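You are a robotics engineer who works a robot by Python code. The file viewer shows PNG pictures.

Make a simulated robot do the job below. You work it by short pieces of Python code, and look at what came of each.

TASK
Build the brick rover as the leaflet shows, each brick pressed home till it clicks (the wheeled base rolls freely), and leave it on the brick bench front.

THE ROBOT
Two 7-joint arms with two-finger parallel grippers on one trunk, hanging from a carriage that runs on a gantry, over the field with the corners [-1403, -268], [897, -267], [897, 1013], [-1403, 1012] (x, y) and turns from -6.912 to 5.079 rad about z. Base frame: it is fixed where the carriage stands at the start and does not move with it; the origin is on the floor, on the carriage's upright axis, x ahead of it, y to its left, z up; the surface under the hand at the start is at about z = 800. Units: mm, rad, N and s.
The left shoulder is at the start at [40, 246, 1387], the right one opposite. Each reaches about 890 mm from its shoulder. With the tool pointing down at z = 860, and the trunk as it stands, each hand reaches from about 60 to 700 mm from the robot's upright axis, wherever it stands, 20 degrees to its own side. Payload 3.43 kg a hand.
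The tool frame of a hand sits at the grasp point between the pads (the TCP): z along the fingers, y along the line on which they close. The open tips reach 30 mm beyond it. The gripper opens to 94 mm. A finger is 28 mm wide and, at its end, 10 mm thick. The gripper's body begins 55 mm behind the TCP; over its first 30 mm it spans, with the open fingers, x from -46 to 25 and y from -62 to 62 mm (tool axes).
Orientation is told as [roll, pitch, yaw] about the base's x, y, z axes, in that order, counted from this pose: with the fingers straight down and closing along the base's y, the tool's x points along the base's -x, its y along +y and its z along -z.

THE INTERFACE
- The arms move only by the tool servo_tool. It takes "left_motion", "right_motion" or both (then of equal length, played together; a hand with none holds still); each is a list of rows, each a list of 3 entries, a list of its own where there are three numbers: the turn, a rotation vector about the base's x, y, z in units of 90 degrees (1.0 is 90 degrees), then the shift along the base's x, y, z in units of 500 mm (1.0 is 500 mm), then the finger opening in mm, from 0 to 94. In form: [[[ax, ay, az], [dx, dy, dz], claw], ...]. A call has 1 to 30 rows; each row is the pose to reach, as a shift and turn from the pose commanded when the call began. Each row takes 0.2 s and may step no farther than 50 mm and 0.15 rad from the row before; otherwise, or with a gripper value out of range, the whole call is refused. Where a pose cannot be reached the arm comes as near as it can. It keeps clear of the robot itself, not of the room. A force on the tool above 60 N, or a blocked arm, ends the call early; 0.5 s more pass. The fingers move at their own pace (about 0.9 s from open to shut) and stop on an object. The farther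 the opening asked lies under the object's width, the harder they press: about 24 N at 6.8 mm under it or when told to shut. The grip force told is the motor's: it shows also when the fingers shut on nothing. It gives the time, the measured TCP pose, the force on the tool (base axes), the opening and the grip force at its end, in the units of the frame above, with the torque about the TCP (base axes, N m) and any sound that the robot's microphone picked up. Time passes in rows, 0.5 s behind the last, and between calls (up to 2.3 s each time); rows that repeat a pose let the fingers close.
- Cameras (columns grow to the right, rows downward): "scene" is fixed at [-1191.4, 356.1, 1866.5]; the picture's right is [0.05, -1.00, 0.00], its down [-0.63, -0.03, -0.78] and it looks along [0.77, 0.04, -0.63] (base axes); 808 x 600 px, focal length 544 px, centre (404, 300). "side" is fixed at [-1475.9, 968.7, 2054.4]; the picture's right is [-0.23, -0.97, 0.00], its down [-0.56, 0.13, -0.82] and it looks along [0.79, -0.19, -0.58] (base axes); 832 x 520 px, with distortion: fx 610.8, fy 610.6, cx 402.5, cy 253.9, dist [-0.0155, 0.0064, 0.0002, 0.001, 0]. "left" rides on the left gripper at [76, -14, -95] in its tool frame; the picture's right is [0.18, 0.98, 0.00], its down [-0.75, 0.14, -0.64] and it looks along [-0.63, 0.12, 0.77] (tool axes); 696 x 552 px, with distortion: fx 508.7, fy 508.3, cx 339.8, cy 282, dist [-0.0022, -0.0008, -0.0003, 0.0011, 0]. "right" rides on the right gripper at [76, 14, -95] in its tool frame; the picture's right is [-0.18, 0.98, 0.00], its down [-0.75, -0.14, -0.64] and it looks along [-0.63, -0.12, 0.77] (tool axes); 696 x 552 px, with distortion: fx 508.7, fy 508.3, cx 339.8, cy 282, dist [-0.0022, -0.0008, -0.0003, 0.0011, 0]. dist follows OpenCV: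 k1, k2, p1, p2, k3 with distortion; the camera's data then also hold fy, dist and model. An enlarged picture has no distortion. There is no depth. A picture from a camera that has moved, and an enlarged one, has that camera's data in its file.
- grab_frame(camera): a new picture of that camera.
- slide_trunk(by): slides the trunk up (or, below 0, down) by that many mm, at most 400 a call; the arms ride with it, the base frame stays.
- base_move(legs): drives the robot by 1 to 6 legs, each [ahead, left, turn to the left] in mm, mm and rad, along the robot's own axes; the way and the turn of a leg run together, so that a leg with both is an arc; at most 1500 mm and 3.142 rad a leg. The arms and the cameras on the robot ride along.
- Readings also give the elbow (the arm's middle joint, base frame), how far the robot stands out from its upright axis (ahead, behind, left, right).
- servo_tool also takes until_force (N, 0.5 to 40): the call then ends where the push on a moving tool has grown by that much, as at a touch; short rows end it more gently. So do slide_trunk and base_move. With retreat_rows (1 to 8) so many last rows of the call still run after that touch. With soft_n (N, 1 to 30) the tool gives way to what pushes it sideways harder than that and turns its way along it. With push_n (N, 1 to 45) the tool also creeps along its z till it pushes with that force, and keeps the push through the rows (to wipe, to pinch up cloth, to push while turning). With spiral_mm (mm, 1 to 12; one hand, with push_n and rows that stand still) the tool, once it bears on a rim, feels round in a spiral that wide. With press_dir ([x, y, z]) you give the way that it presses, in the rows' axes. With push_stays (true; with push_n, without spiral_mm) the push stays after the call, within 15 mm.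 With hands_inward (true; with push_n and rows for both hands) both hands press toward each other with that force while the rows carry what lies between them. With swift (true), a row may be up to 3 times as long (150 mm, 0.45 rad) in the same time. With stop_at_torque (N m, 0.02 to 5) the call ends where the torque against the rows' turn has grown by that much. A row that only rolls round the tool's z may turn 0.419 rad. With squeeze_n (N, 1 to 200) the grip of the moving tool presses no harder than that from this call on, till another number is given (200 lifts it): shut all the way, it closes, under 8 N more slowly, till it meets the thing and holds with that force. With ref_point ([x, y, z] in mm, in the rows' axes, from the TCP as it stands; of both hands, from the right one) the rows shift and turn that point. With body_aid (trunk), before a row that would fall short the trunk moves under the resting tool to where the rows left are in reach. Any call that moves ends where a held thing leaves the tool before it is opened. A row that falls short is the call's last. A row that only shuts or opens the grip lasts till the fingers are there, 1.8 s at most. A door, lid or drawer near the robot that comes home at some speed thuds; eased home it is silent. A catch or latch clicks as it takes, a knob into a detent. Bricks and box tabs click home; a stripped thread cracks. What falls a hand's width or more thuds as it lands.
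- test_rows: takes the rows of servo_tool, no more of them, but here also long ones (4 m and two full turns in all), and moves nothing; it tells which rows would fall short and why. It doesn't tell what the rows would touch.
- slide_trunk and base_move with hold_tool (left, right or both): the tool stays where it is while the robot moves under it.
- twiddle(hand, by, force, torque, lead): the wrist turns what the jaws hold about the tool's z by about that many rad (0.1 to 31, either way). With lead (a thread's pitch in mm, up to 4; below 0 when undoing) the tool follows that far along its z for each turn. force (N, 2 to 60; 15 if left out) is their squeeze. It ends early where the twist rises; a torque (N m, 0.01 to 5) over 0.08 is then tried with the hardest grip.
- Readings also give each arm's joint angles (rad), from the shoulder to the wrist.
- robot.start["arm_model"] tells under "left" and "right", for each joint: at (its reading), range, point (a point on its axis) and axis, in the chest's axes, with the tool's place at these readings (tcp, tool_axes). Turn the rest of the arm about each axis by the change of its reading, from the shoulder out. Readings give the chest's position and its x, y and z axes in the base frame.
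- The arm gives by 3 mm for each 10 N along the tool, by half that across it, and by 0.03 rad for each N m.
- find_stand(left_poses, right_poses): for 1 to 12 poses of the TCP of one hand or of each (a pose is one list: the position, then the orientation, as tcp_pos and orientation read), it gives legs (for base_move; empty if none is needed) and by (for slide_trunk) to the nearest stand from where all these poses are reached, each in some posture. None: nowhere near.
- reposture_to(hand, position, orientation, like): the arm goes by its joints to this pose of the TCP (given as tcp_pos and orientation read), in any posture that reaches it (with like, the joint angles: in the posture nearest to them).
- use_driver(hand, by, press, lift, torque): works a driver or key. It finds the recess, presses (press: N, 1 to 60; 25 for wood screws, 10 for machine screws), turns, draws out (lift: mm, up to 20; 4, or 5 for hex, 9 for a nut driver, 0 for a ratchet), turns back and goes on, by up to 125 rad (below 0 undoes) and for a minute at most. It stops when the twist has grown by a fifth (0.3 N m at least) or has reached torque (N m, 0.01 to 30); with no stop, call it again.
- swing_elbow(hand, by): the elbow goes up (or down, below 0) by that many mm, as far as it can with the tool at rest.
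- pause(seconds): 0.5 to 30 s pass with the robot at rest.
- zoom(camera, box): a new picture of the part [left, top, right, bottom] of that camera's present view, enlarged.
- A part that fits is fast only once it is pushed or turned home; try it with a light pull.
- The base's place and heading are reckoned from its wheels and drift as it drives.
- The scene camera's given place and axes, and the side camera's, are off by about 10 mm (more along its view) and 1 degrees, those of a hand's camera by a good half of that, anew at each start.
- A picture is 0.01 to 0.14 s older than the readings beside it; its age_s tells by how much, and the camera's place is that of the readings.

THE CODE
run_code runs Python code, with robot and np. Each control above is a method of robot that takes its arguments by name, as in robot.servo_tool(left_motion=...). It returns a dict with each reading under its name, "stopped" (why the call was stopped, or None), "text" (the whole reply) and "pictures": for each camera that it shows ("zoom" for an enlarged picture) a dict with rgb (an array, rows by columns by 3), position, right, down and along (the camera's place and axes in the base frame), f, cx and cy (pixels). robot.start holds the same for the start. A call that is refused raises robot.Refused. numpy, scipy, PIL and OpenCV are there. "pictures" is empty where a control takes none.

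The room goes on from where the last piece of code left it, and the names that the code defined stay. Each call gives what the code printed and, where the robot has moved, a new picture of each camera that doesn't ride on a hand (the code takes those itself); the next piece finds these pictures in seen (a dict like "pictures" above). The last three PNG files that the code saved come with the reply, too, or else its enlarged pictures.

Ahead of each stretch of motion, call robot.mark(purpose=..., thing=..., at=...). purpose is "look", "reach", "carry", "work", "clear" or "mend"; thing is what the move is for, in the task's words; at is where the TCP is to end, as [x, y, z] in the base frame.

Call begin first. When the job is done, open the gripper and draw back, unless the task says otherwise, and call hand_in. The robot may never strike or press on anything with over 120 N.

Request:
begin()

```text
The code runs in /workdir/runs/start0.
t: 0.0
left_tcp_pos: [651.6, -1.6, 1068.3]
left_orientation: [0.001, -0.001, -0.001]
left_wrist_force: [-0.5, 0.2, 0.4]
left_ft_torque: [-0.03, 0.02, -0.01]
left_grip_width: 94.0
left_grip_force: 0.0
left_joint angles: [0.946, -0.318, -0.229, 0.77, 0.031, -1.751, 0.358]
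left_elbow: [316.5, 132.6, 1226.2]
right_tcp_pos: [443.5, -464.7, 1127.9]
right_orientation: [0.001, -0.001, -0.002]
right_wrist_force: [0.7, 0.4, 1.1]
right_ft_torque: [-0.02, 0.02, 0.05]
right_grip_width: 94.3
right_grip_force: 0.1
right_joint angles: [-0.639, 2.243, 0.192, 1.827, -0.902, 0.374, 2.246]
right_elbow: [190.6, -507.7, 1541.7]
trunk travel left (down, up): [-620.0, 161.0]
robot x, y, heading: [-2.0, 3.3, 0.0]
stands out: [702.0, 94.0, 319.0, 588.0]
chest position: [-0.2, -0.5, 1387.4]
chest axes: [[1.0, 0.0, 0.0], [0.0, 1.0, 0.0], [0.0, 0.0, 1.0]]
at 0 s; pictures: scene, side
```

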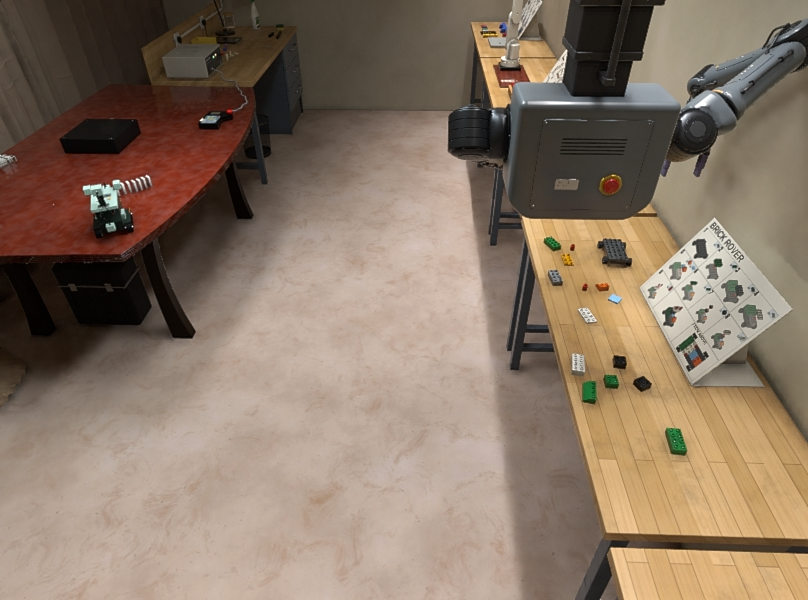

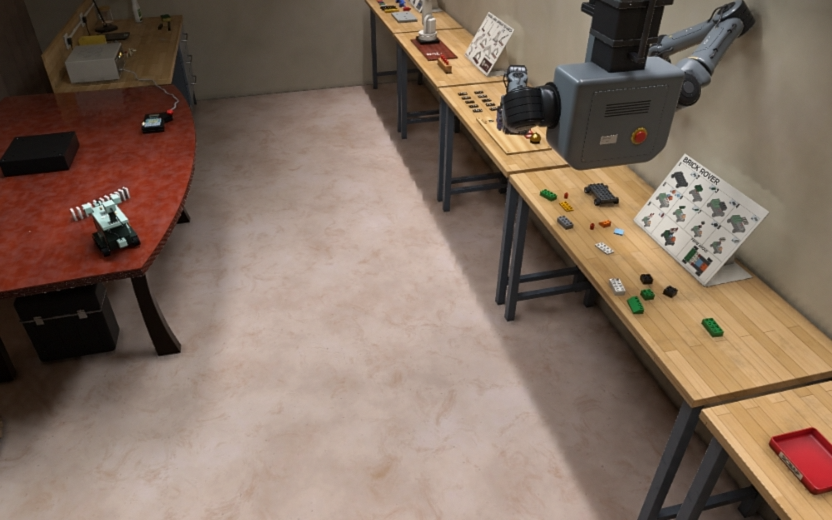

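```python
from PIL import Image
import cv2, json
print(robot.start.keys())
for k,v in robot.start['pictures'].items():
    print(k,{a:b for a,b in v.items() if a!='rgb'})
print(robot.start['arm_model'])
def save(p,name):
    Image.fromarray(np.asarray(p['rgb']).astype(np.uint8)).save(name)
z1=robot.zoom(camera='scene',box=[630,210,800,390]); save(z1['pictures']['zoom'],'z1.png')
z2=robot.zoom(camera='side',box=[625,145,775,290]); save(z2['pictures']['zoom'],'z2.png')
z3=robot.zoom(camera='scene',box=[520,220,700,470]); save(z3['pictures']['zoom'],'z3.png')
print(z1['text'])
```

```text
dict_keys(['stopped', 'text', 't', 'left_tcp_pos', 'left_orientation', 'left_wrist_force', 'left_ft_torque', 'left_grip_width', 'left_grip_force', 'left_joint angles', 'left_elbow', 'right_tcp_pos', 'right_orientation', 'right_wrist_force', 'right_ft_torque', 'right_grip_width', 'right_grip_force', 'right_joint angles', 'right_elbow', 'trunk travel left (down, up)', 'robot x, y, heading', 'stands out', 'chest position', 'chest axes', 'pictures', 'arm_model'])
scene {'position': array([-1191.4,   356.1,  1866.5]), 'right': array([ 0.0486, -0.9988,  0.    ]), 'down': array([-0.6311, -0.0307, -0.7751]), 'along': array([ 0.7742,  0.0376, -0.6318]), 'f': 543.6, 'cx': 404.0, 'cy': 300.0, 'age_s': 0.123}
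right {'position': array([ 366.2, -449.6, 1221.6]), 'right': array([ 0.184 ,  0.9829, -0.001 ]), 'down': array([ 0.7528, -0.1403,  0.6431]), 'along': array([ 0.6319, -0.119 , -0.7658]), 'f': 508.7, 'cx': 339.8, 'cy': 282.0, 'fy': 508.3, 'dist': array([-0.0022, -0.0008, -0.0003,  0.0011,  0.    ]), 'model': 'radial', 'age_s': 0.127}
left {'position': array([ 575.7,  -16.9, 1163.7]), 'right': array([-1.830e-01,  9.832e-01, -3.000e-04]), 'down': array([0.7533, 0.1403, 0.6426]), 'along': array([ 0.6318,  0.1173, -0.7662]), 'f': 508.7, 'cx': 339.8, 'cy': 282.0, 'fy': 508.3, 'dist': array([-0.0022, -0.0008, -0.0003,  0.0011,  0.    ]), 'model': 'radial', 'age_s': 0.106}
side {'position': array([-1475.9,   968.7,  2054.4]), 'right': array([-0.2295, -0.9733,  0.    ]), 'down': array([-0.5632,  0.1328, -0.8155]), 'along': array([ 0.7938, -0.1872, -0.5787]), 'f': 610.8, 'cx': 402.5, 'cy': 253.9, 'fy': 610.6, 'dist': array([-0.0155,  0.0064,  0.0002,  0.001 ,  0.    ]), 'model': 'radial', 'age_s': 0.128}
{'left': {'at': [0.94527, -0.31748, -0.22777, 0.76986, 0.03089, -1.75074, 0.35762], 'range': [[-1.15192, 2.96706], [-0.40143, 2.56563], [-2.56563, 2.56563], [0.03491, 2.51327], [-1.46608, 1.46608], [-2.00713, 2.00713], [-3.00197, 3.00197]], 'point': [[40.0, 173.2, 0.0], [40.0, 246.2, 0.0], [118.3, 214.5, -56.5], [317.0, 133.7, -162.4], [579.9, 26.0, -142.5], [651.9, -0.9, -128.5], [651.9, -0.9, -183.5]], 'axis': [[0.0, -1.0, 0.0], [0.5855, 0.0, 0.8107], [-0.7702, 0.3121, 0.5562], [-0.3787, -0.9255, -0.0051], [-0.1676, 0.0632, 0.9838], [-0.3504, -0.9366, 0.0005], [0.0001, 0.0005, 1.0]], 'slides': [False, False, False, False, False, False, False], 'tcp': [651.9, -1.0, -318.5], 'tool_axes': [[-1.0, 0.0003, 0.0001], [0.0003, 1.0, -0.0005], [-0.0001, -0.0005, -1.0]]}, 'right': {'at': [-0.63792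, 2.2424, 0.19181, 1.82736, -0.90268, 0.37402, 2.24572], 'range': [[-1.15192, 2.96706], [-0.40143, 2.56563], [-2.56563, 2.56563], [0.03491, 2.51327], [-1.46608, 1.46608], [-2.00713, 2.00713], [-3.00197, 3.00197]], 'point': [[40.0, -173.2, 0.0], [40.0, -246.2, 0.0], [77.7, -325.7, 50.8], [193.0, -507.7, 154.8], [424.8, -441.7, 3.1], [442.6, -464.0, -69.6], [442.7, -464.0, -124.6]], 'axis': [[0.0, -1.0, 0.0], [-0.8033, 0.0, 0.5956], [0.3706, -0.7828, 0.4998], [0.3045, 0.6108, 0.7309], [0.5811, -0.7271, 0.3655], [0.7811, 0.6244, 0.0003], [0.0003, 0.0001, -1.0]], 'slides': [False, False, False, False, False, False, False], 'tcp': [442.7, -464.0, -259.6], 'tool_axes': [[-1.0, 0.0005, -0.0003], [0.0005, 1.0, 0.0001], [0.0003, 0.0001, -1.0]]}}
3.33 times; it has an f, cx and cy of its own
at 0 s; pictures: z1.png, z2.png, z3.png
```

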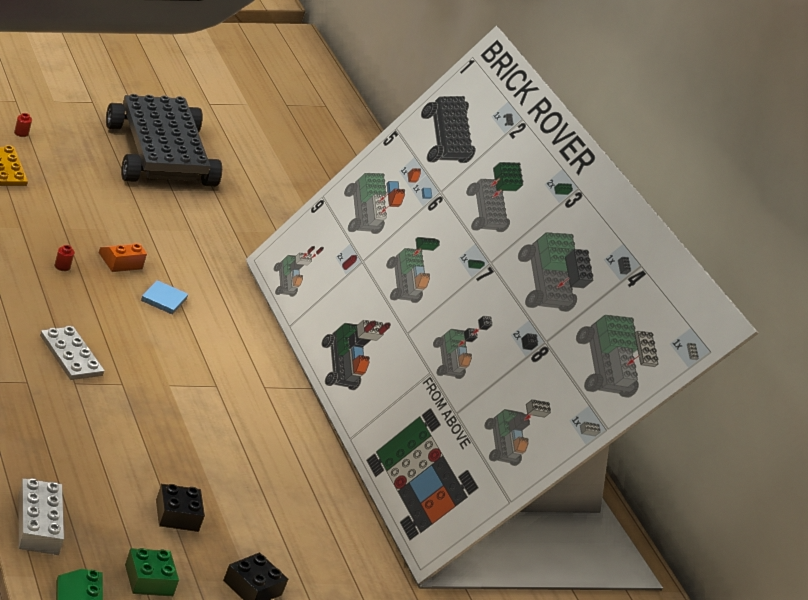

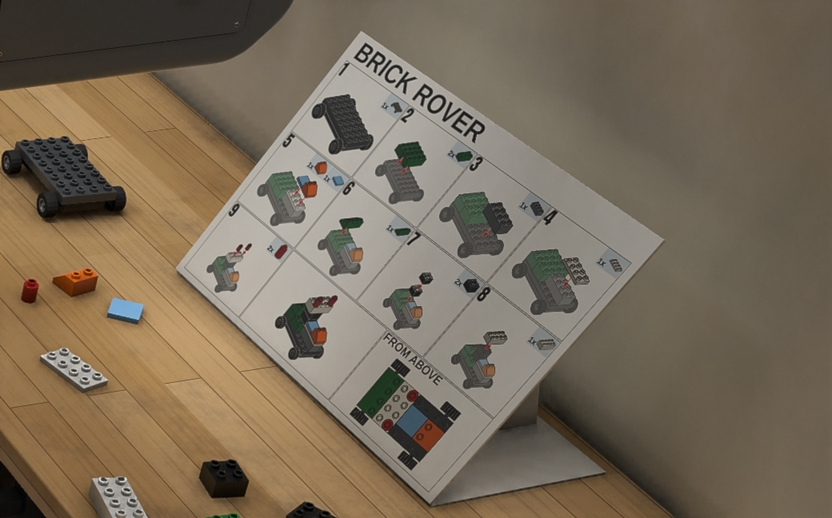

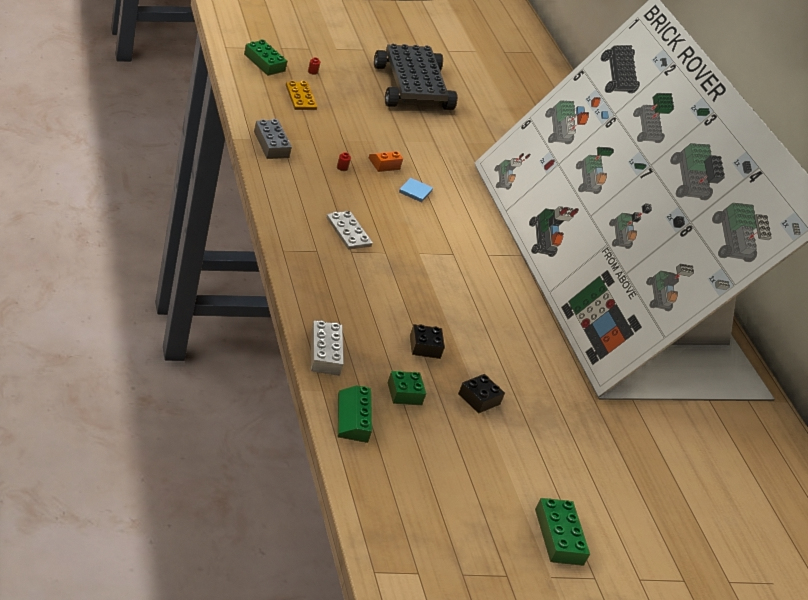

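```python
def ray(p,u,v):
    f=p['f']; fy=p.get('fy',f)
    x=(u-p['cx'])/f; y=(v-p['cy'])/fy
    if 'dist' in p and p['dist'] is not None:
        K=np.array([[f,0,p['cx']],[0,fy,p['cy']],[0,0,1.]])
        xy=cv2.undistortPoints(np.array([[[u,v]]],float),K,np.array(p['dist'],float))[0,0]; x,y=xy
    d=np.array(p['along'])+x*np.array(p['right'])+y*np.array(p['down'])
    return np.array(p['position'],float), d/np.linalg.norm(d)
def onz(p,u,v,z):
    o,d=ray(p,u,v); return o+d*(z-o[2])/d[2]
def proj(p,P):
    P=np.atleast_2d(np.array(P,float))-np.array(p['position'])
    R=np.array([p['right'],p['down'],p['along']],float)
    c=np.linalg.solve(R.T,P.T).T
    f=p['f']; fy=p.get('fy',f)
    K=np.array([[f,0,p['cx']],[0,fy,p['cy']],[0,0,1.]])
    d=np.array(p.get('dist',[0]*5) if p.get('dist',None) is not None else [0]*5,float)
    uv,_=cv2.projectPoints(c.reshape(-1,1,3),np.zeros(3),np.zeros(3),K,d)
    return uv.reshape(-1,2)
def tri(obs):
    A=np.zeros((3,3));b=np.zeros(3)
    rs=[ray(*o) for o in obs]
    for o,d in rs:
        M=np.eye(3)-np.outer(d,d);A+=M;b+=M@o
    P=np.linalg.solve(A,b)
    return P,[np.linalg.norm(np.cross(P-o,d)) for o,d in rs]
Z1=z1['pictures']['zoom'];Z2=z2['pictures']['zoom'];Z3=z3['pictures']['zoom']
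print({a:b for a,b in Z1.items() if a!='rgb'})
c1=[(497,26),(757,333),(419,586),(247,262)]
c2=[(361,32),(664,240),(431,505),(177,270)]
C=[]
for a,b in zip(c1,c2):
    P,e=tri([(Z1,*a),(Z2,*b)]);print(P.round(),e);C.append(P)
C=np.array(C)
print(np.linalg.norm(C[1]-C[0]),np.linalg.norm(C[2]-C[1]))
def rect(cam,cc,Zs,name,W=1680,H=1280):
    # mosaic of 6x zooms
    quad=np.array([[0,0],[W,0],[W,H],[0,H]],np.float32)
    pts=np.array([[(u-Zs['cx'])/Zs['f'],(v-Zs['cy'])/Zs['f']] for u,v in cc])
    dirs=[np.array(Zs['along'])+x*np.array(Zs['right'])+y*np.array(Zs['down'])+np.array(Zs['position']) for x,y in pts]
    out=np.zeros((H,W,3),np.uint8)
    for box in name[1]:
        z=robot.zoom(camera=cam,box=box)['pictures']['zoom']
        uv=proj(z,dirs).astype(np.float32)
        Hm=cv2.getPerspectiveTransform(uv,quad)
        w=cv2.warpPerspective(np.asarray(z['rgb']),Hm,(W,H),flags=cv2.INTER_CUBIC)
        m=cv2.warpPerspective(np.ones(z['rgb'].shape[:2],np.uint8),Hm,(W,H),flags=cv2.INTER_NEAREST)
        m=cv2.erode(m,np.ones((9,9),np.uint8))
        out[m>0]=w[m>0]
    Image.fromarray(out).save(name[0])
rect('scene',c1,Z1,('l1.png',[[635,210,770,310],[670,210,805,310],[635,295,770,395],[670,295,805,395]]))
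rect('side',c2,Z2,('l2.png',[[630,148,769,235],[635,148,774,235],[630,205,769,292],[635,205,774,292]]))
```

```text
{'position': array([-1191.4,   356.1,  1866.5]), 'right': array([ 0.0486, -0.9988,  0.    ]), 'down': array([-0.6311, -0.0307, -0.7751]), 'along': array([ 0.7742,  0.0376, -0.6318]), 'f': 1812.1, 'cx': -538.7, 'cy': 300.0, 'age_s': 0.123}
[ 220. -471. 1072.] [np.float64(13.372153376286096), np.float64(13.37215337628589)]
[-213. -466. 1089.] [np.float64(11.917481781779577), np.float64(11.917481781779486)]
[-222. -320.  839.] [np.float64(11.749913208926719), np.float64(11.749913208926394)]
[ 200. -317.  825.] [np.float64(14.044832312102724), np.float64(14.044832312102763)]
433.62949520561546 289.4686419816613
at 0 s; pictures: l1.png, l2.png
```

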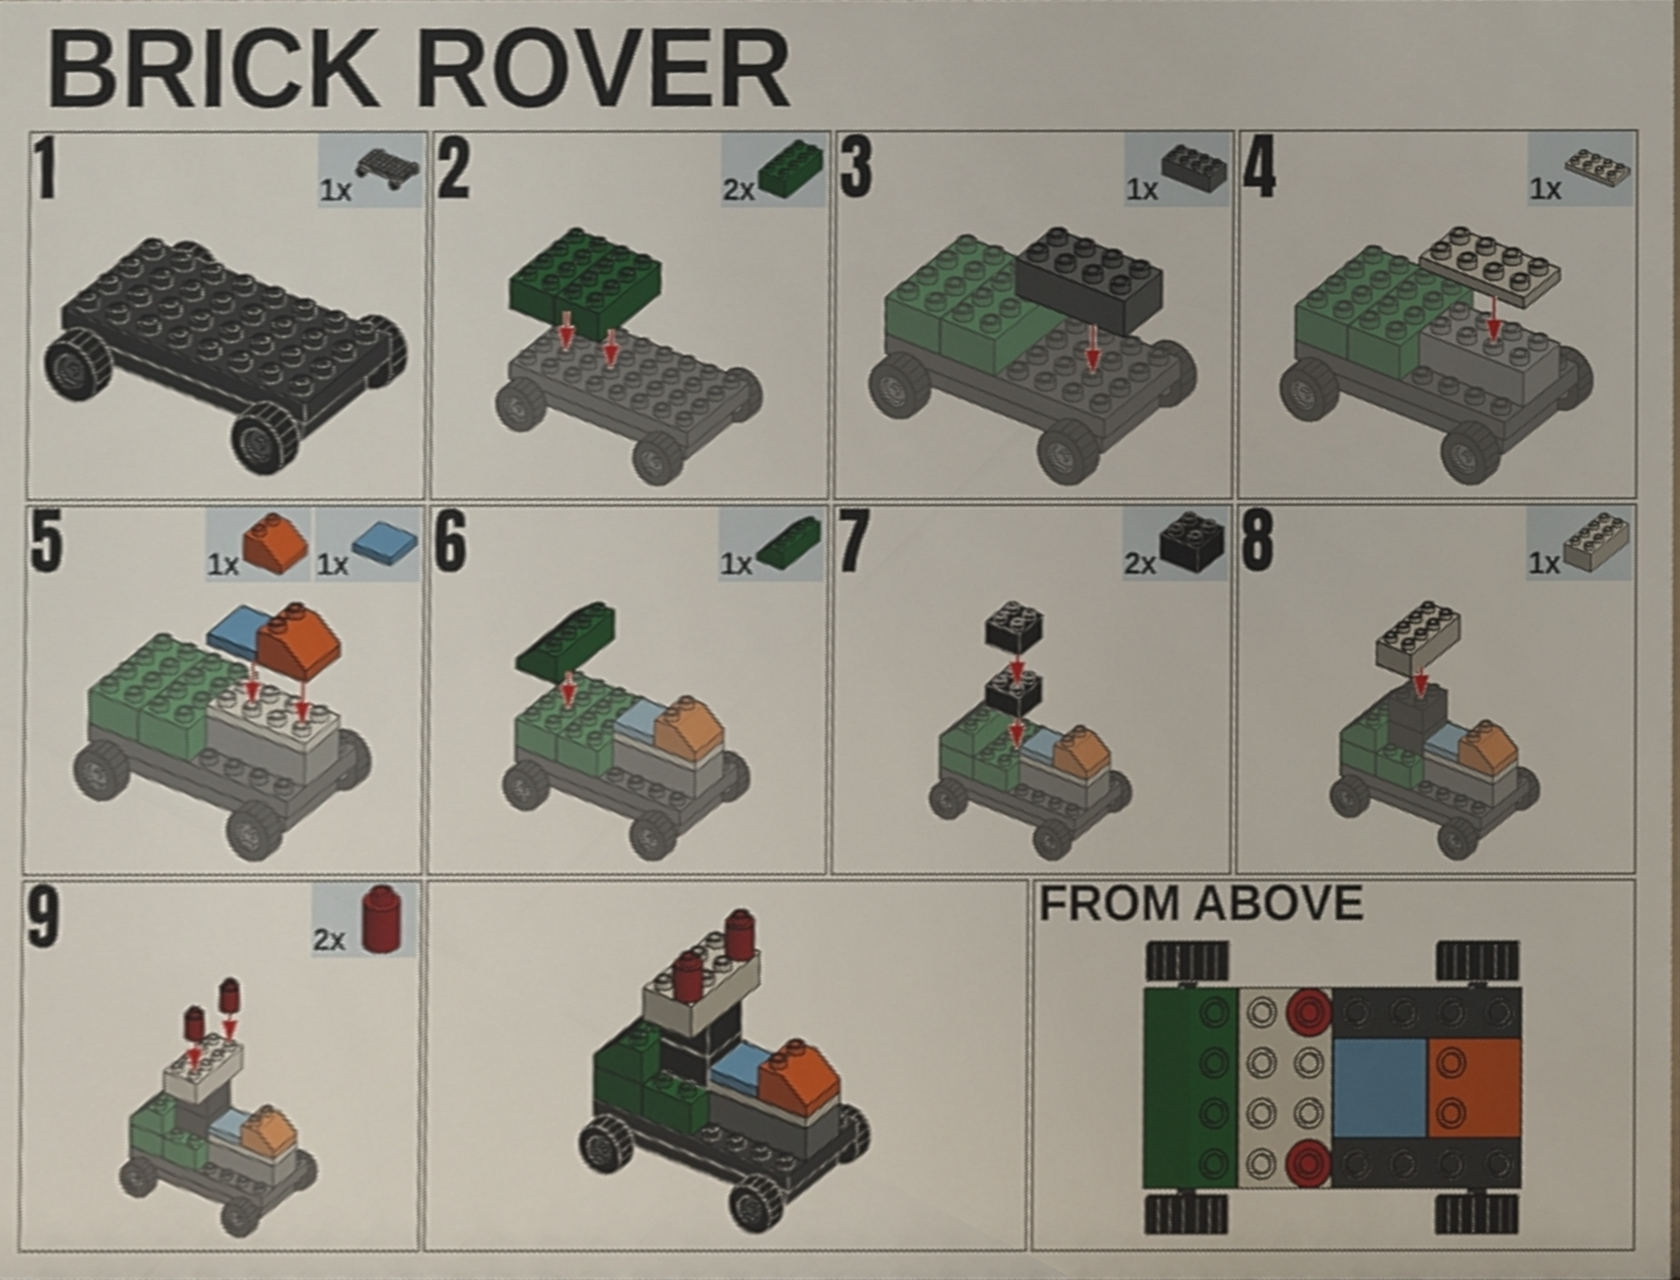

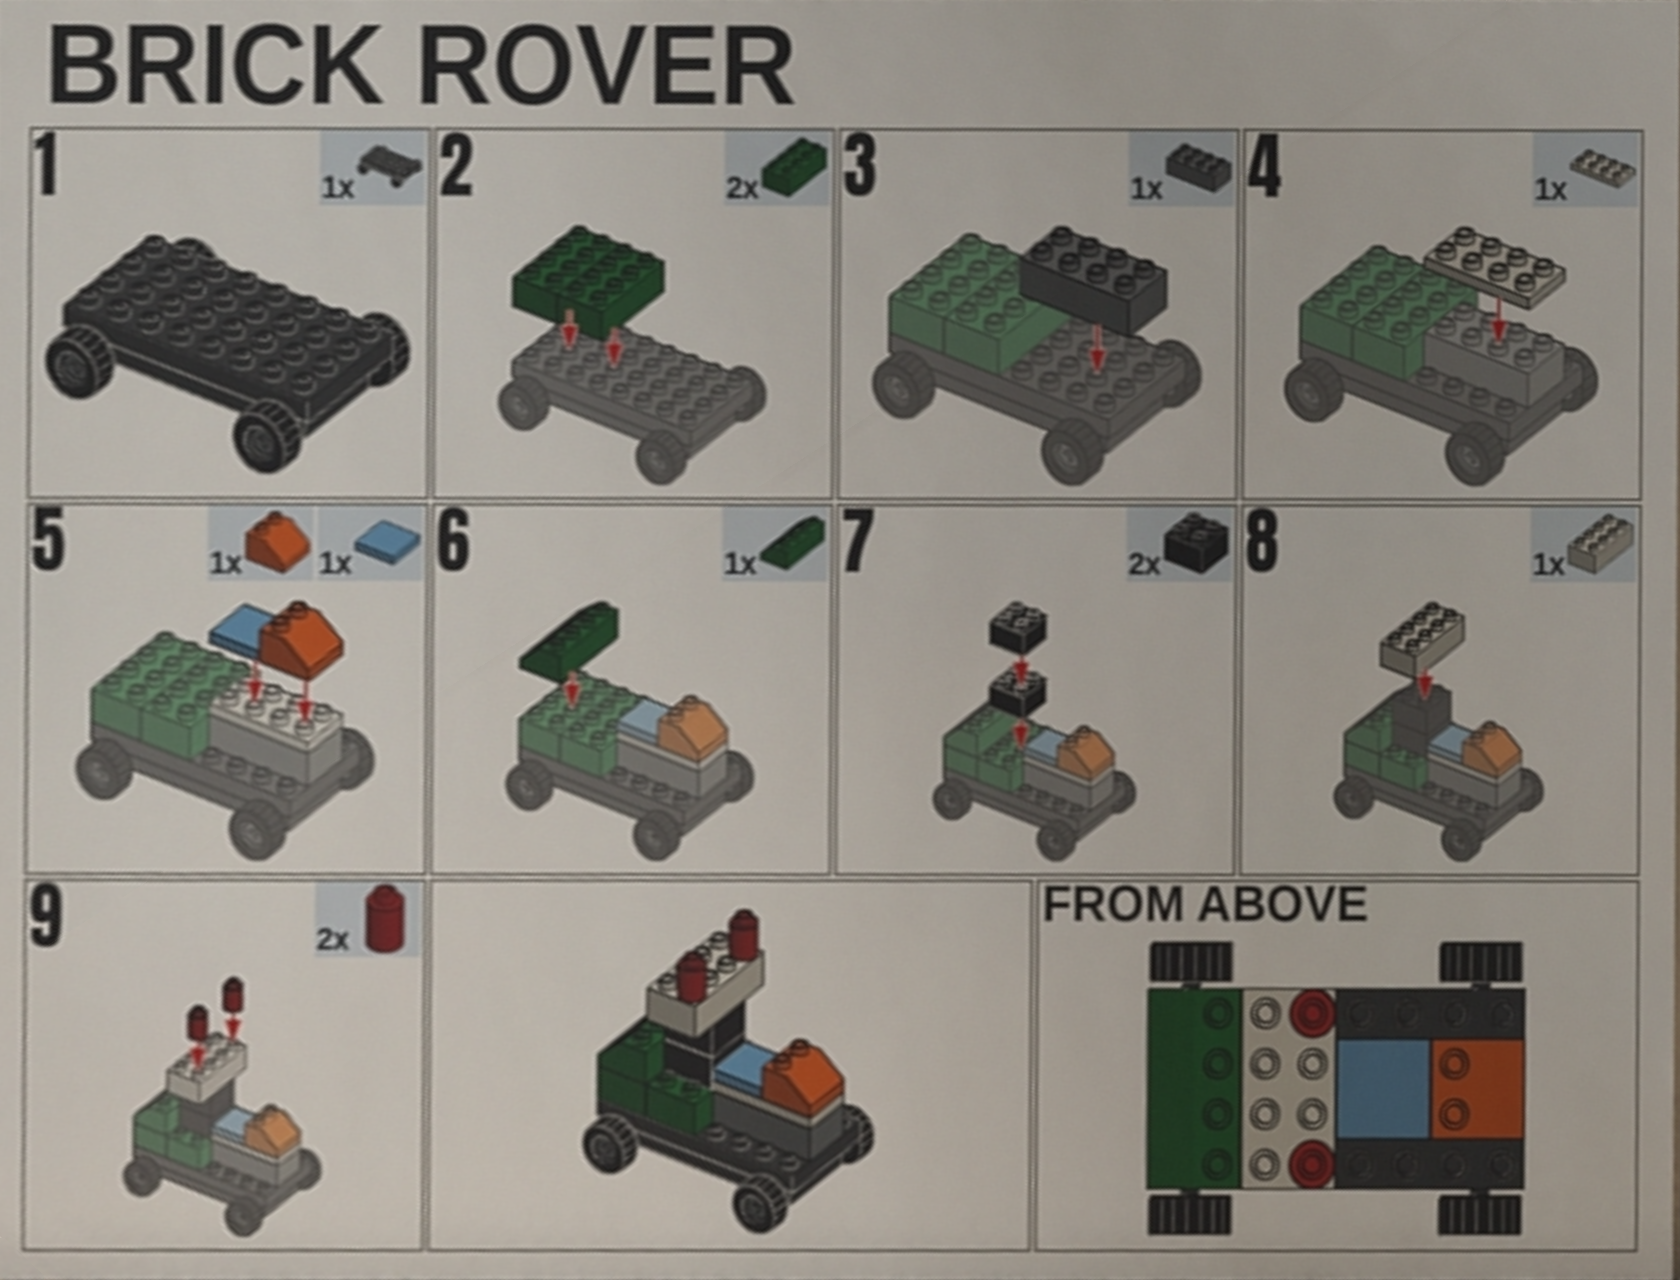

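```python
L=robot.grab_frame(camera='left')['pictures']['left'];Rr=robot.grab_frame(camera='right')['pictures']['right']
Image.fromarray(np.hstack([L['rgb'],Rr['rgb']])).save('h.png')
Z4=robot.zoom(camera='side',box=[500,150,780,350])['pictures']['zoom'];save(Z4,'z4.png')
pts={'green1':(266,55),'red1':(314,65),'yellow':(301,94),'base':(417,72),'grey':(272,136),'red2':(344,161),'orange':(387,160),'blue':(416,188),'wplate':(349,228),'white':(328,343),'black1':(428,336),'g22':(406,383),'black2':(482,389),'gslope':(355,410),'green2':(563,527)}
for k,v in pts.items(): print(k,onz(Z3,*v,815).round())
S=robot.start['pictures']['scene'];D=robot.start['pictures']['side']
for uv in [(522,218),(605,533),(655,213),(808,440),(808,542)]: print(onz(S,*uv,800).round())
for uv in [(508,175),(690,401),(630,166),(832,335)]: print(onz(D,*uv,800).round())
```

```text
green1 [440. -87. 815.]
red1 [ 416. -152.  815.]
yellow [ 342. -120.  815.]
base [ 405. -297.  815.]
grey [240. -63. 815.]
red2 [ 189. -148.  815.]
orange [ 194. -205.  815.]
blue [ 137. -229.  815.]
wplate [  53. -126.  815.]
white [-147.  -61.  815.]
black1 [-130. -175.  815.]
g22 [-203. -133.  815.]
black2 [-208. -213.  815.]
gslope [-245.  -70.  815.]
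green2 [-386. -239.  815.]
[631.  -6. 800.]
[-614.  -25.  800.]
[ 694. -523.  800.]
[-360. -558.  800.]
[-613. -428.  800.]
[716. -19. 800.]
[-587.  -25.  800.]
[ 672. -580.  800.]
[-460. -595.  800.]
at 0 s; pictures: h.png, z4.png
```

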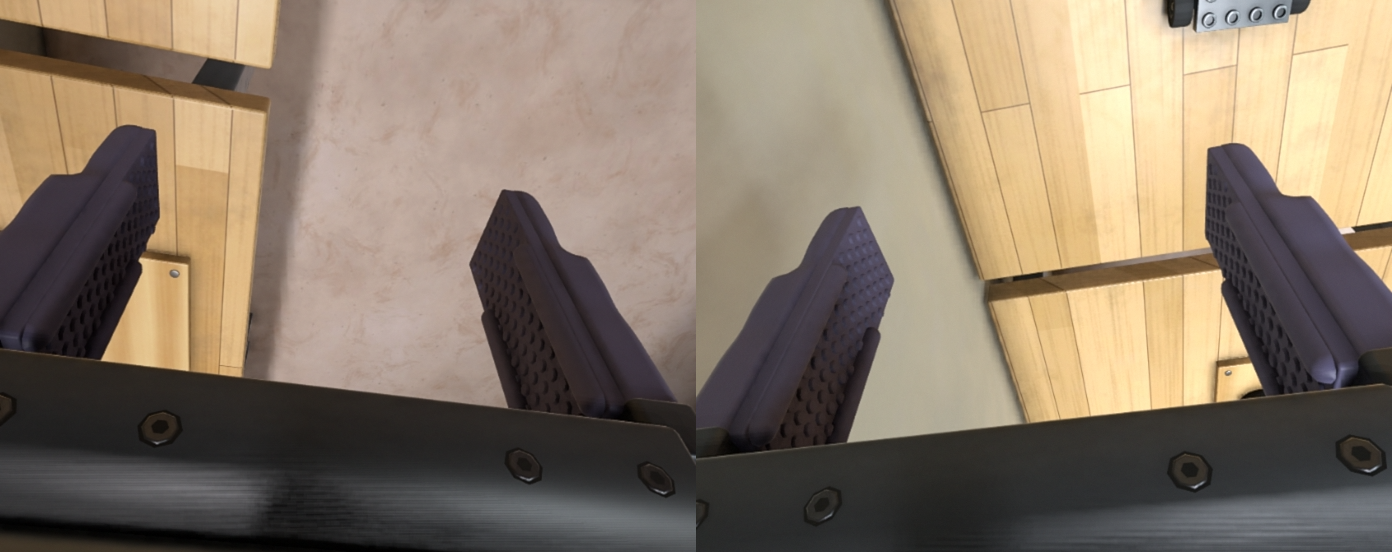

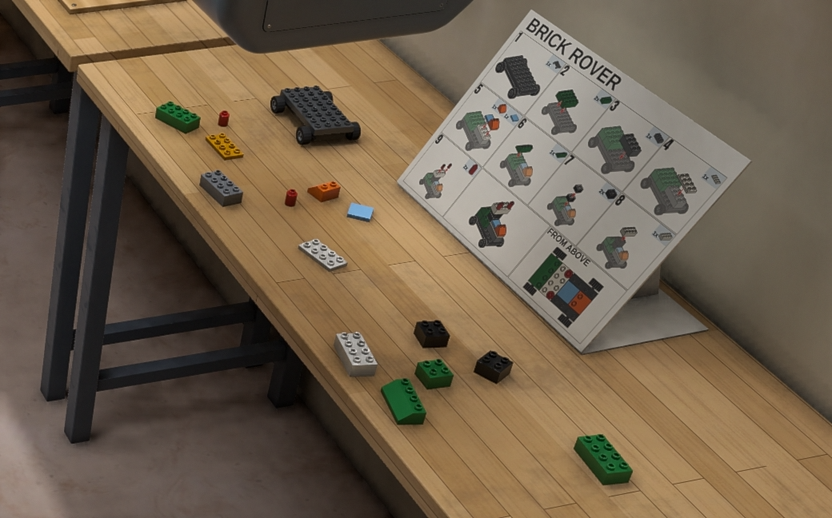

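```python
Za=robot.zoom(camera='right',box=[460,0,630,135])['pictures']['zoom'];save(Za,'a.png')
Zb=robot.zoom(camera='scene',box=[525,225,660,325])['pictures']['zoom'];save(Zb,'b.png')
Zc=robot.zoom(camera='scene',box=[560,350,700,460])['pictures']['zoom'];save(Zc,'c.png')
for z in (Za,Zb,Zc): print({a:b for a,b in z.items() if a!='rgb'},z['rgb'].shape)
```

```text
{'position': array([ 366.2, -449.6, 1221.6]), 'right': array([ 0.184 ,  0.9829, -0.001 ]), 'down': array([ 0.7528, -0.1403,  0.6431]), 'along': array([ 0.6319, -0.119 , -0.7658]), 'f': 2066.8, 'cx': -484.7, 'cy': 1146.4, 'age_s': 0.127} (549, 696, 3)
{'position': array([-1191.4,   356.1,  1866.5]), 'right': array([ 0.0486, -0.9988,  0.    ]), 'down': array([-0.6311, -0.0307, -0.7751]), 'along': array([ 0.7742,  0.0376, -0.6318]), 'f': 3253.7, 'cx': -724.2, 'cy': 449.6, 'age_s': 0.123} (600, 808, 3)
{'position': array([-1191.4,   356.1,  1866.5]), 'right': array([ 0.0486, -0.9988,  0.    ]), 'down': array([-0.6311, -0.0307, -0.7751]), 'along': array([ 0.7742,  0.0376, -0.6318]), 'f': 2965.2, 'cx': -828.7, 'cy': -272.7, 'age_s': 0.123} (600, 808, 3)
at 0 s; pictures: a.png, b.png, c.png
```

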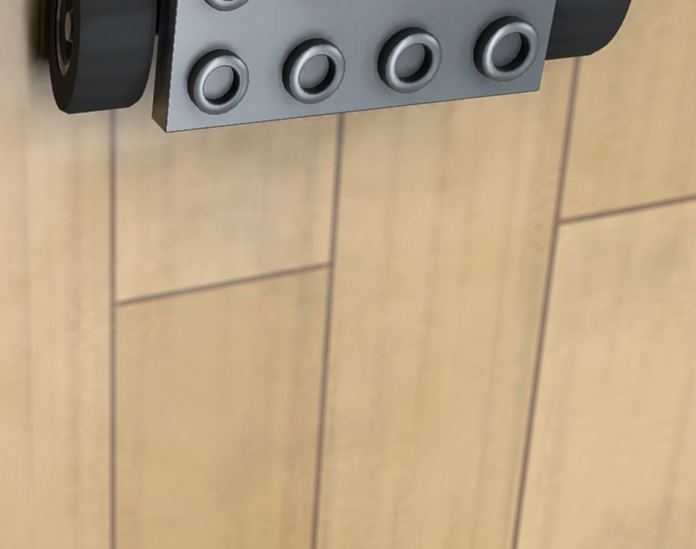

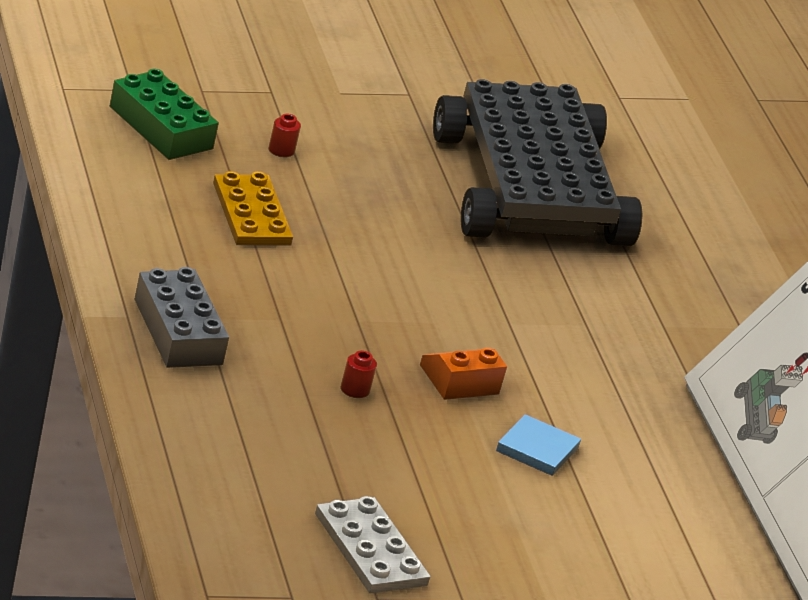

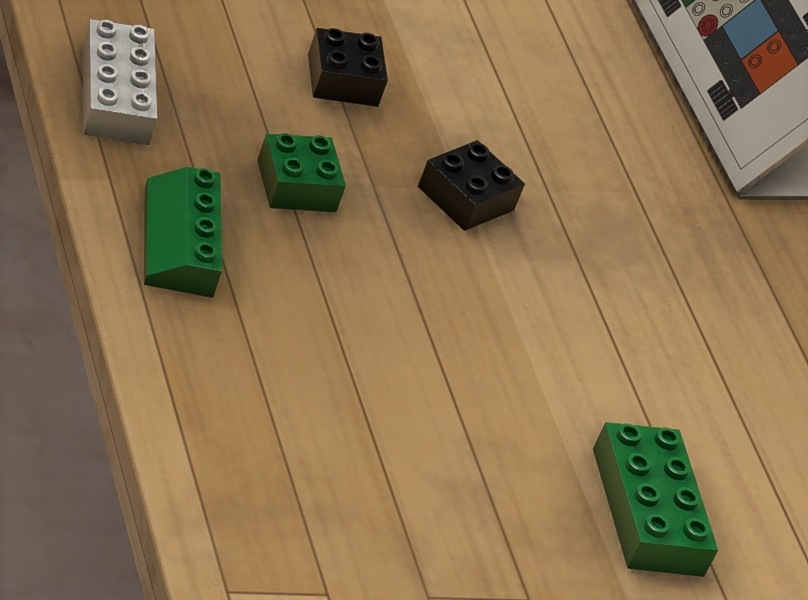

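```python
ha=[(220,80),(315,69),(411,58),(508,47)][::-1]; sc=[(483,85),(510,87),(539,88),(567,90)]
for a,b in zip(ha,sc): print(tri([(Za,*a),(Zb,*b)]))
for z in (820,830,840):
    P=np.array([onz(Za,*a,z) for a in ha]);Q=np.array([onz(Zb,*a,z) for a in sc])
    print(z,P.mean(0).round(1),np.linalg.norm(P[0]-P[3])/3,np.degrees(np.arctan2(*(P[0]-P[3])[1::-1])),Q.mean(0).round(1),np.linalg.norm(Q[0]-Q[3])/3)
def pair(Z,a,b,z,n):
    A=onz(Z,*a,z);B=onz(Z,*b,z);d=B-A
    print(n,((A+B)/2).round(),round(np.linalg.norm(d),1),round(np.degrees(np.arctan2(d[1],d[0])),1))
pair(Zb,(518,190),(483,85),830,'base left row');pair(Zb,(606,195),(567,90),830,'base right row')
pair(Zb,(178,119),(133,79),823,'g1');pair(Zb,(183,326),(158,275),823,'grey');pair(Zb,(380,567),(338,507),810,'wpl')
pair(Zb,(489,354),(460,357),823,'orange');pair(Zb,(552,466),(498,443),806,'blue');pair(Zb,(552,466),(580,440),806,'blue')
pair(Zc,(107,95),(106,27),823,'white');pair(Zc,(337,57),(334,35),823,'b1');pair(Zc,(477,182),(452,160),823,'b2');pair(Zc,(206,251),(204,176),823,'gs');pair(Zc,(657,524),(629,434),823,'g2')
print(onz(Zb,686,381,800),onz(Zc,738,196,800))
print(onz(L,268,97,800),onz(L,266,110,800),onz(Rr,982-696,278,800))
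```

```text
(array([ 487.84632633, -286.95178809,  804.56240731]), [np.float64(1.9377849075412374), np.float64(1.9377849075410867)])
(array([ 487.0607016 , -303.38341212,  803.77127216]), [np.float64(2.513080203172986), np.float64(2.5130802031729287)])
(array([ 485.77357934, -320.39823826,  804.24142395]), [np.float64(2.856609439270817), np.float64(2.856609439270655)])
(array([ 484.73923201, -337.08064788,  803.86044917]), [np.float64(3.197640472385378), np.float64(3.1976404723853795)])
820 [ 480.1 -319.4  820. ] 16.533157658514877 85.50960514658462 [ 464.3 -300.7  820. ] 16.072799271217317
830 [ 477.3 -322.6  830. ] 16.121475445902444 85.50960514658466 [ 448.4 -294.4  830. ] 15.91921303833424
840 [ 474.5 -325.9  840. ] 15.709793233290048 85.50960514658466 [ 432.6 -288.1  840. ] 15.76562680545115
base left row [ 396. -268.  830.] 108.3 -3.3
base right row [ 393. -315.  830.] 107.8 -3.2
g1 [437. -80. 823.] 46.1 24.9
grey [238. -56. 823.] 46.2 7.3
wpl [  61. -123.  810.] 46.6 14.0
orange [ 196. -208.  823.] 16.2 102.0
blue [ 135. -223.  806.] 29.1 52.7
blue [ 138. -245.  806.] 29.8 -41.9
white [-148.  -52.  823.] 47.5 -10.4
b1 [-133. -166.  823.] 15.5 -8.9
b2 [-213. -206.  823.] 15.6 29.9
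gs [-246.  -78.  823.] 47.2 -11.3
g2 [-387. -231.  823.] 46.5 -4.5
[ 209.73492607 -327.76615688  800.        ] [-201.52456752 -343.73405696  800.        ]
[715.13193714 -43.367003   800.        ] [724.8542567  -43.90434325 800.        ] [ 697.95899892 -570.97085759  800.        ]
at 0 s; pictures: none, as the robot has not moved
```

```python
from scipy.spatial.transform import Rotation as Rot
R0=np.diag([-1.,1.,-1.])
def Rtool(o): return Rot.from_euler('xyz',o).as_matrix()@R0
ST=dict(robot.start)
def upd(r):
    for k,v in r.items():
        if k not in('pictures',): ST[k]=v
    return r
def pose(h,s=None):
    s=s or ST
    return np.array(s[h+'_tcp_pos'],float),Rtool(s[h+'_orientation'])
g=robot.grab_frame(camera='right');print(g.keys());print(g['text'])
print(ST['right_tcp_pos'],ST['right_orientation'])
for h,P in (('left',L),('right',Rr)):
    p,R=pose(h)
    print(h,R.T@(P['position']-p),R.T@P['right'],R.T@P['down'],R.T@P['along'])
    for y in(-47,47):
        print([proj(P,p+R@np.array([x,y,30.]))[0].round() for x in(-14,14)])
ims=[]
for cam,box in (('right',[60,180,240,440]),('right',[480,120,660,380]),('left',[10,100,190,360]),('left',[450,165,630,425])):
    z=robot.zoom(camera=cam,box=box)['pictures']['zoom'];ims.append(z['rgb']);print(z['rgb'].shape)
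Image.fromarray((np.hstack(ims)/255.)**0.6*255 .__float__() if False else (255*(np.hstack(ims)/255.)**0.6).astype(np.uint8)).save('f.png')
```

```text
dict_keys(['stopped', 'text', 'taken', 'pictures'])
taken
[443.5, -464.7, 1127.9] [0.001, -0.001, -0.002]
left [ 75.78922413 -15.28040883 -95.4911651 ] [0.18398332 0.9830159  0.00109903] [-0.75380155  0.14169501 -0.64170515] [-0.63091587  0.11716485  0.76694885]
[array([178., 223.]), array([176., 133.])]
[array([482., 269.]), array([518., 192.])]
right [ 77.23630673  15.0391397  -93.76229093] [-0.18203274  0.98326436  0.0021653 ] [-0.75372182 -0.1381517  -0.64248507] [-0.63137062 -0.11850234  0.76631363]
[array([199., 275.]), array([164., 199.])]
[array([505., 230.]), array([508., 141.])]
(549, 696, 3)
(549, 696, 3)
(549, 696, 3)
(549, 696, 3)
at 0 s; pictures: none, as the robot has not moved
```

View /workdir/runs/start0/f.png

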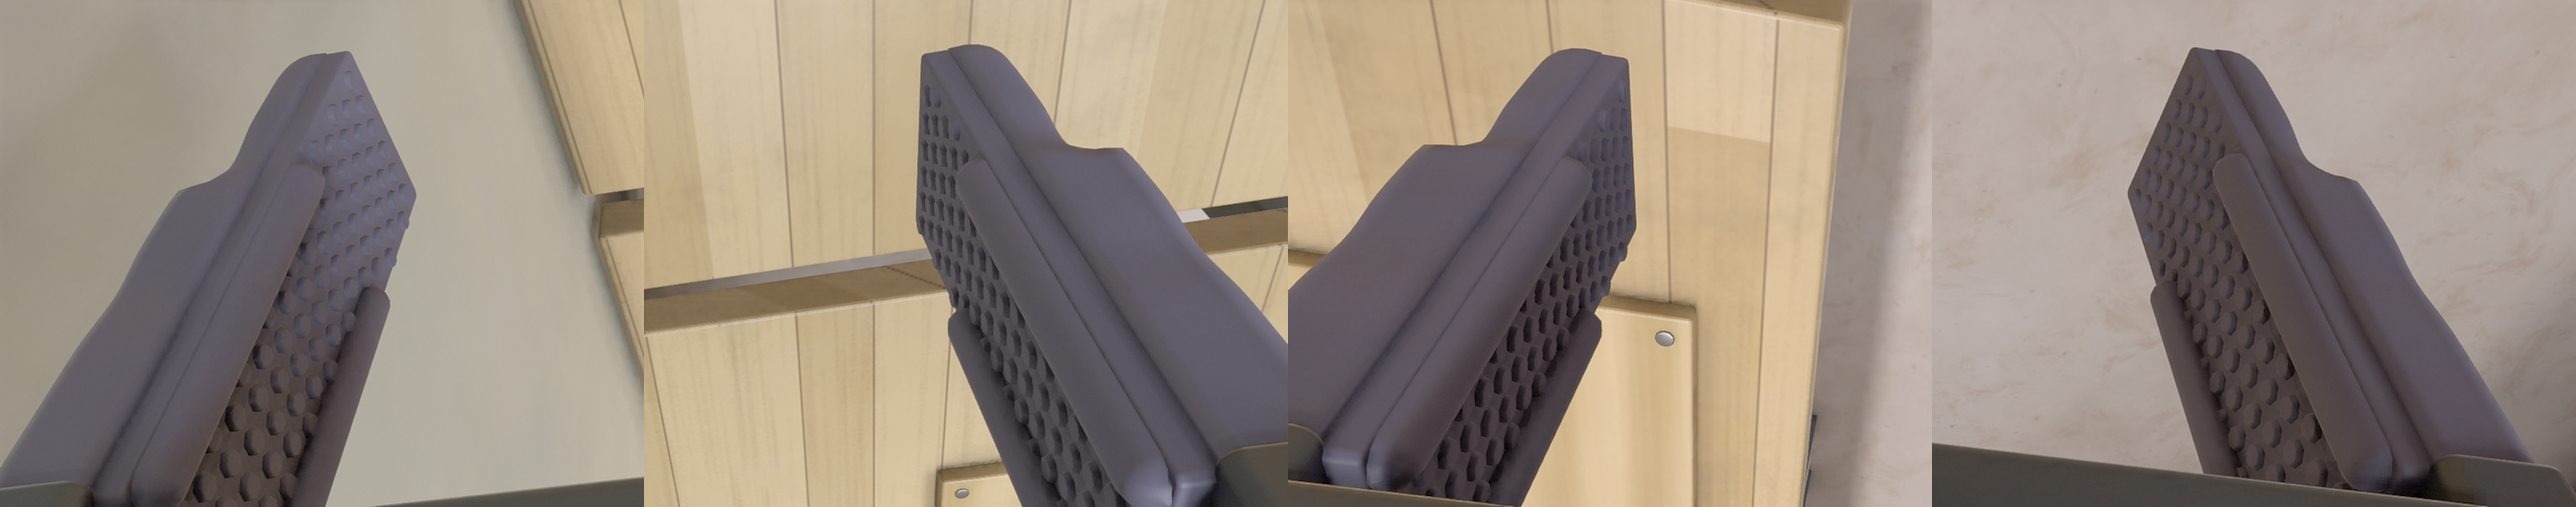

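```python
def Ryaw(deg): return Rot.from_euler('z',deg,degrees=True).as_matrix()@R0
def yaw_of(R): 
    M=R@R0; return np.degrees(np.arctan2(M[1,0],M[0,0]))
AM=robot.start['arm_model']
def fk(h,q):
    m=AM[h];T=np.eye(4)
    for i in range(7):
        a=np.array(m['axis'][i]);a/=np.linalg.norm(a);p=np.array(m['point'][i])
        Ri=Rot.from_rotvec(a*(q[i]-m['at'][i])).as_matrix();Ti=np.eye(4);Ti[:3,:3]=Ri;Ti[:3,3]=p-Ri@p
        T=T@Ti
    return T[:3,:3]@np.array(m['tcp'])+T[:3,3],T[:3,:3]@np.array(m['tool_axes']).T
from scipy.optimize import least_squares
def ik(h,p,R,q0,w=0.3):
    rg=np.array(AM[h]['range']);mid=rg.mean(1);half=(rg[:,1]-rg[:,0])/2
    def f(q):
        pp,RR=fk(h,q)
        return np.r_[pp-p,200*Rot.from_matrix(RR@R.T).as_rotvec(),w*((q-mid)/half)**3*3,0.3*(q-q0)]
    s=least_squares(f,np.clip(q0,rg[:,0]+1e-3,rg[:,1]-1e-3),bounds=(rg[:,0],rg[:,1]))
    return s.x,np.linalg.norm(s.fun[:6]),np.minimum(s.x-rg[:,0],rg[:,1]-s.x).min()
def rel(P,yaw,ax=(40,260),zc=1387):
    return np.array([ax[1]-P[1],P[0]-ax[0],P[2]-zc]),Ryaw(yaw+90)
jobs={'left':[('g1',(462,-105,835),-65),('site',(-15,-190,865),-90),('grey',(263,-81,835),7),('grey',(263,-81,835),-173),('wpl',(86,-148,831),14),('wpl',(86,-148,831),-166),('orange',(229,-233,835),12),('blue',(172,-259,831),-40),('red1',(441,-177,835),-90),('sitetop',(-15,-170,980),-90)],
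'right':[('site',(-15,-190,865),-90),('g2',(-363,-264,835),-95),('gs',(-220,-95,835),-101),('b1',(-115,-197,835),-99),('b2',(-185,-238,835),-60),('white',(-125,-85,835),-100),('sitetop',(-15,-170,980),-90)]}
for ax in ((40,260),(20,200)):
  print(ax)
  for h in jobs:
    q=np.array(AM[h]['at'])
    q,_,_=ik(h,*rel(jobs[h][0][1],jobs[h][0][2],ax),q,1)
    for n,P,y in jobs[h]:
        qq,e,mg=ik(h,*rel(P,y,ax),q,1);print(h,n,y,qq.round(2),round(e,1),round(mg,2))
```

```text
(40, 260)
left g1 -65 [-0.04  0.    0.36  1.63  0.62 -1.6  -0.54] 0.0 0.4
left site -90 [ 0.3  -0.2  -0.56  1.22 -0.23 -1.59  0.83] 0.0 0.2
left grey 7 [-0.22  0.07 -0.24  1.82  0.67 -1.59  1.28] 0.0 0.42
left grey -173 [-0.26  0.04 -0.13  1.85  0.21 -1.58 -1.52] 0.0 0.42
left wpl 14 [ 0.1  -0.07 -0.6   1.45  0.65 -1.56  1.77] 0.0 0.33
left wpl -166 [ 0.07 -0.04 -0.47  1.49 -0.12 -1.57 -0.73] 0.0 0.36
left orange 12 [ 0.22 -0.06 -0.2   1.33  0.53 -1.55  1.45] 0.0 0.35
left blue -40 [ 0.35 -0.02 -0.19  1.15 -0.53 -1.49  1.58] 0.0 0.38
left red1 -90 [ 0.12  0.04  0.28  1.45  0.48 -1.58 -0.77] 0.0 0.43
left sitetop -90 [ 0.34 -0.14 -0.79  1.56  0.43 -1.93  0.39] 0.1 0.08
right site -90 [-1.15  2.57  0.49  2.09 -0.31 -0.07  2.84] 196.5 0.0
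right g2 -95 [-1.15  2.57  0.04  1.71 -0.14  0.1   2.67] 129.5 0.0
right gs -101 [-1.15  2.57  0.12  2.11 -0.19 -0.13  2.87] 117.1 0.0
right b1 -99 [-1.15  2.57  0.33  2.02 -0.26 -0.06  2.91] 172.3 0.0
right b2 -60 [-1.15  2.57  0.27  1.91 -0.24 -0.01  2.17] 156.3 0.0
right white -100 [-1.15  2.57  0.25  2.19 -0.23 -0.16  2.94] 152.3 0.0
right sitetop -90 [-1.15  2.57  0.69  2.12 -0.53 -0.03  2.95] 118.4 0.0
(20, 200)
left g1 -65 [-0.14 -0.05  0.46  1.74  0.7  -1.6  -0.73] 0.0 0.35
left site -90 [ 0.14 -0.1  -0.74  1.47  0.3  -1.65  0.44] 0.0 0.3
left grey 7 [-0.4   0.07 -0.2   1.96  0.73 -1.55  1.17] 0.0 0.46
left grey -173 [-0.44  0.03 -0.09  1.98  0.3  -1.54 -1.65] 0.0 0.43
left wpl 14 [-0.04  0.05 -0.69  1.65  0.72 -1.59  1.78] 0.0 0.42
left wpl -166 [-0.08  0.06 -0.58  1.69  0.25 -1.59 -0.99] 0.0 0.42
left orange 12 [ 0.04  0.   -0.22  1.55  0.63 -1.59  1.37] 0.0 0.4
left blue -40 [ 0.11 -0.03 -0.27  1.45  0.31 -1.56  0.83] 0.0 0.37
left red1 -90 [-0.02  0.01  0.35  1.6   0.59 -1.6  -0.94] 0.0 0.41
left sitetop -90 [ 0.22 -0.03 -0.85  1.79  0.35 -1.98  0.51] 0.1 0.03
right site -90 [-1.15  2.57  0.48  2.19 -0.3  -0.12  2.87] 198.5 0.0
right g2 -95 [-1.15  2.57  0.02  1.82 -0.14  0.04  2.68] 111.3 0.0
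right gs -101 [-1.15  2.57  0.09  2.22 -0.17 -0.21  2.88] 122.0 0.0
right b1 -99 [-1.15  2.57  0.33  2.13 -0.26 -0.11  2.94] 170.6 0.0
right b2 -60 [-1.15  2.57  0.26  2.02 -0.24 -0.07  2.19] 148.2 0.0
right white -100 [-1.15  2.57  0.23  2.29 -0.22 -0.22  2.95] 161.0 0.0
right sitetop -90 [-1.15  2.57  0.69  2.24 -0.51 -0.09  3.  ] 122.8 0.0
at 0 s; pictures: none, as the robot has not moved
```

```python
def links(h,q):
    m=AM[h];T=np.eye(4);P=[]
    for i in range(7):
        a=np.array(m['axis'][i]);a/=np.linalg.norm(a);p=np.array(m['point'][i])
        P.append(T[:3,:3]@p+T[:3,3])
        Ri=Rot.from_rotvec(a*(q[i]-m['at'][i])).as_matrix();Ti=np.eye(4);Ti[:3,:3]=Ri;Ti[:3,3]=p-Ri@p
        T=T@Ti
    return np.array(P)
rng=np.random.default_rng(0)
rg=np.array(AM['right']['range'])
tp=np.array([421,-316,940-1387.]);tR=Ryaw(-4)
sols=[]
for i in range(60):
    q,e,mg=ik('right',tp,tR,rng.uniform(rg[:,0],rg[:,1]),0.05)
    if e<1: sols.append(np.r_[q,mg,links('right',q)[3]+[0,0,1387]])
np.set_printoptions(suppress=True,linewidth=160)
sols=np.array(sols);print(sols[np.argsort(sols[:,1])][::2].round(2))
def rowof(dp,Rd,g): return [list(map(float,Rot.from_matrix(Rd).as_rotvec()/(np.pi/2))),list(map(float,np.array(dp)/500)),float(g)]
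p,R=pose('right')
print(robot.test_rows(right_motion=[rowof(np.array([421,-316,940])-p,Ryaw(-4)@R.T,94),rowof(np.array([421,-316,845])-p,Ryaw(-4)@R.T,94),rowof(np.array([450,-55,930])-p,Ryaw(0)@R.T,94)])['text'])
```

```text
[[   1.8    -0.32    2.57    1.85    0.63   -0.     -2.91    0.    364.25 -155.9  1436.63]
 [   1.8    -0.32    2.57    1.85    0.63   -0.     -2.91    0.    364.25 -155.91 1436.63]
 [   0.03    0.22   -0.11    1.84    0.68   -1.92   -0.48    0.08   80.42 -316.45 1056.57]
 [   0.11    0.38   -0.32    1.79    1.12   -2.01   -0.7     0.    103.05 -361.63 1073.23]
 [   1.76    0.78   -2.48    1.83   -0.79   -0.05    2.61    0.09  293.87 -471.58 1409.41]
 [   1.6     0.89   -2.23    1.81   -0.95   -0.12    2.52    0.34  273.91 -492.96 1374.92]
 [   0.79    0.93   -1.08    1.73   -1.47   -0.45    2.3     0.    209.21 -502.41 1240.46]
 [   0.85    0.95   -1.17    1.74   -1.42   -0.42    2.31    0.04  213.88 -505.5  1251.8 ]
 [   1.34    0.97   -1.85    1.79   -1.14   -0.23    2.43    0.33  249.53 -507.85 1328.8 ]
 [   0.95    0.97   -1.31    1.75   -1.36   -0.38    2.33    0.1   220.79 -508.66 1267.92]
 [   1.25    0.98   -1.73    1.78   -1.19   -0.26    2.41    0.28  242.76 -509.79 1315.18]]
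right hand would fall short: row 1, 2, 3 (row 1: joint 1, 2 at its end (1 is at the shoulder); short by 25.0 mm and 0.0 rad; another posture of the arm reaches the last pose; with body_aid the robot looks for a place from which the rows are in reach)
at 0 s; pictures: scene, side
```

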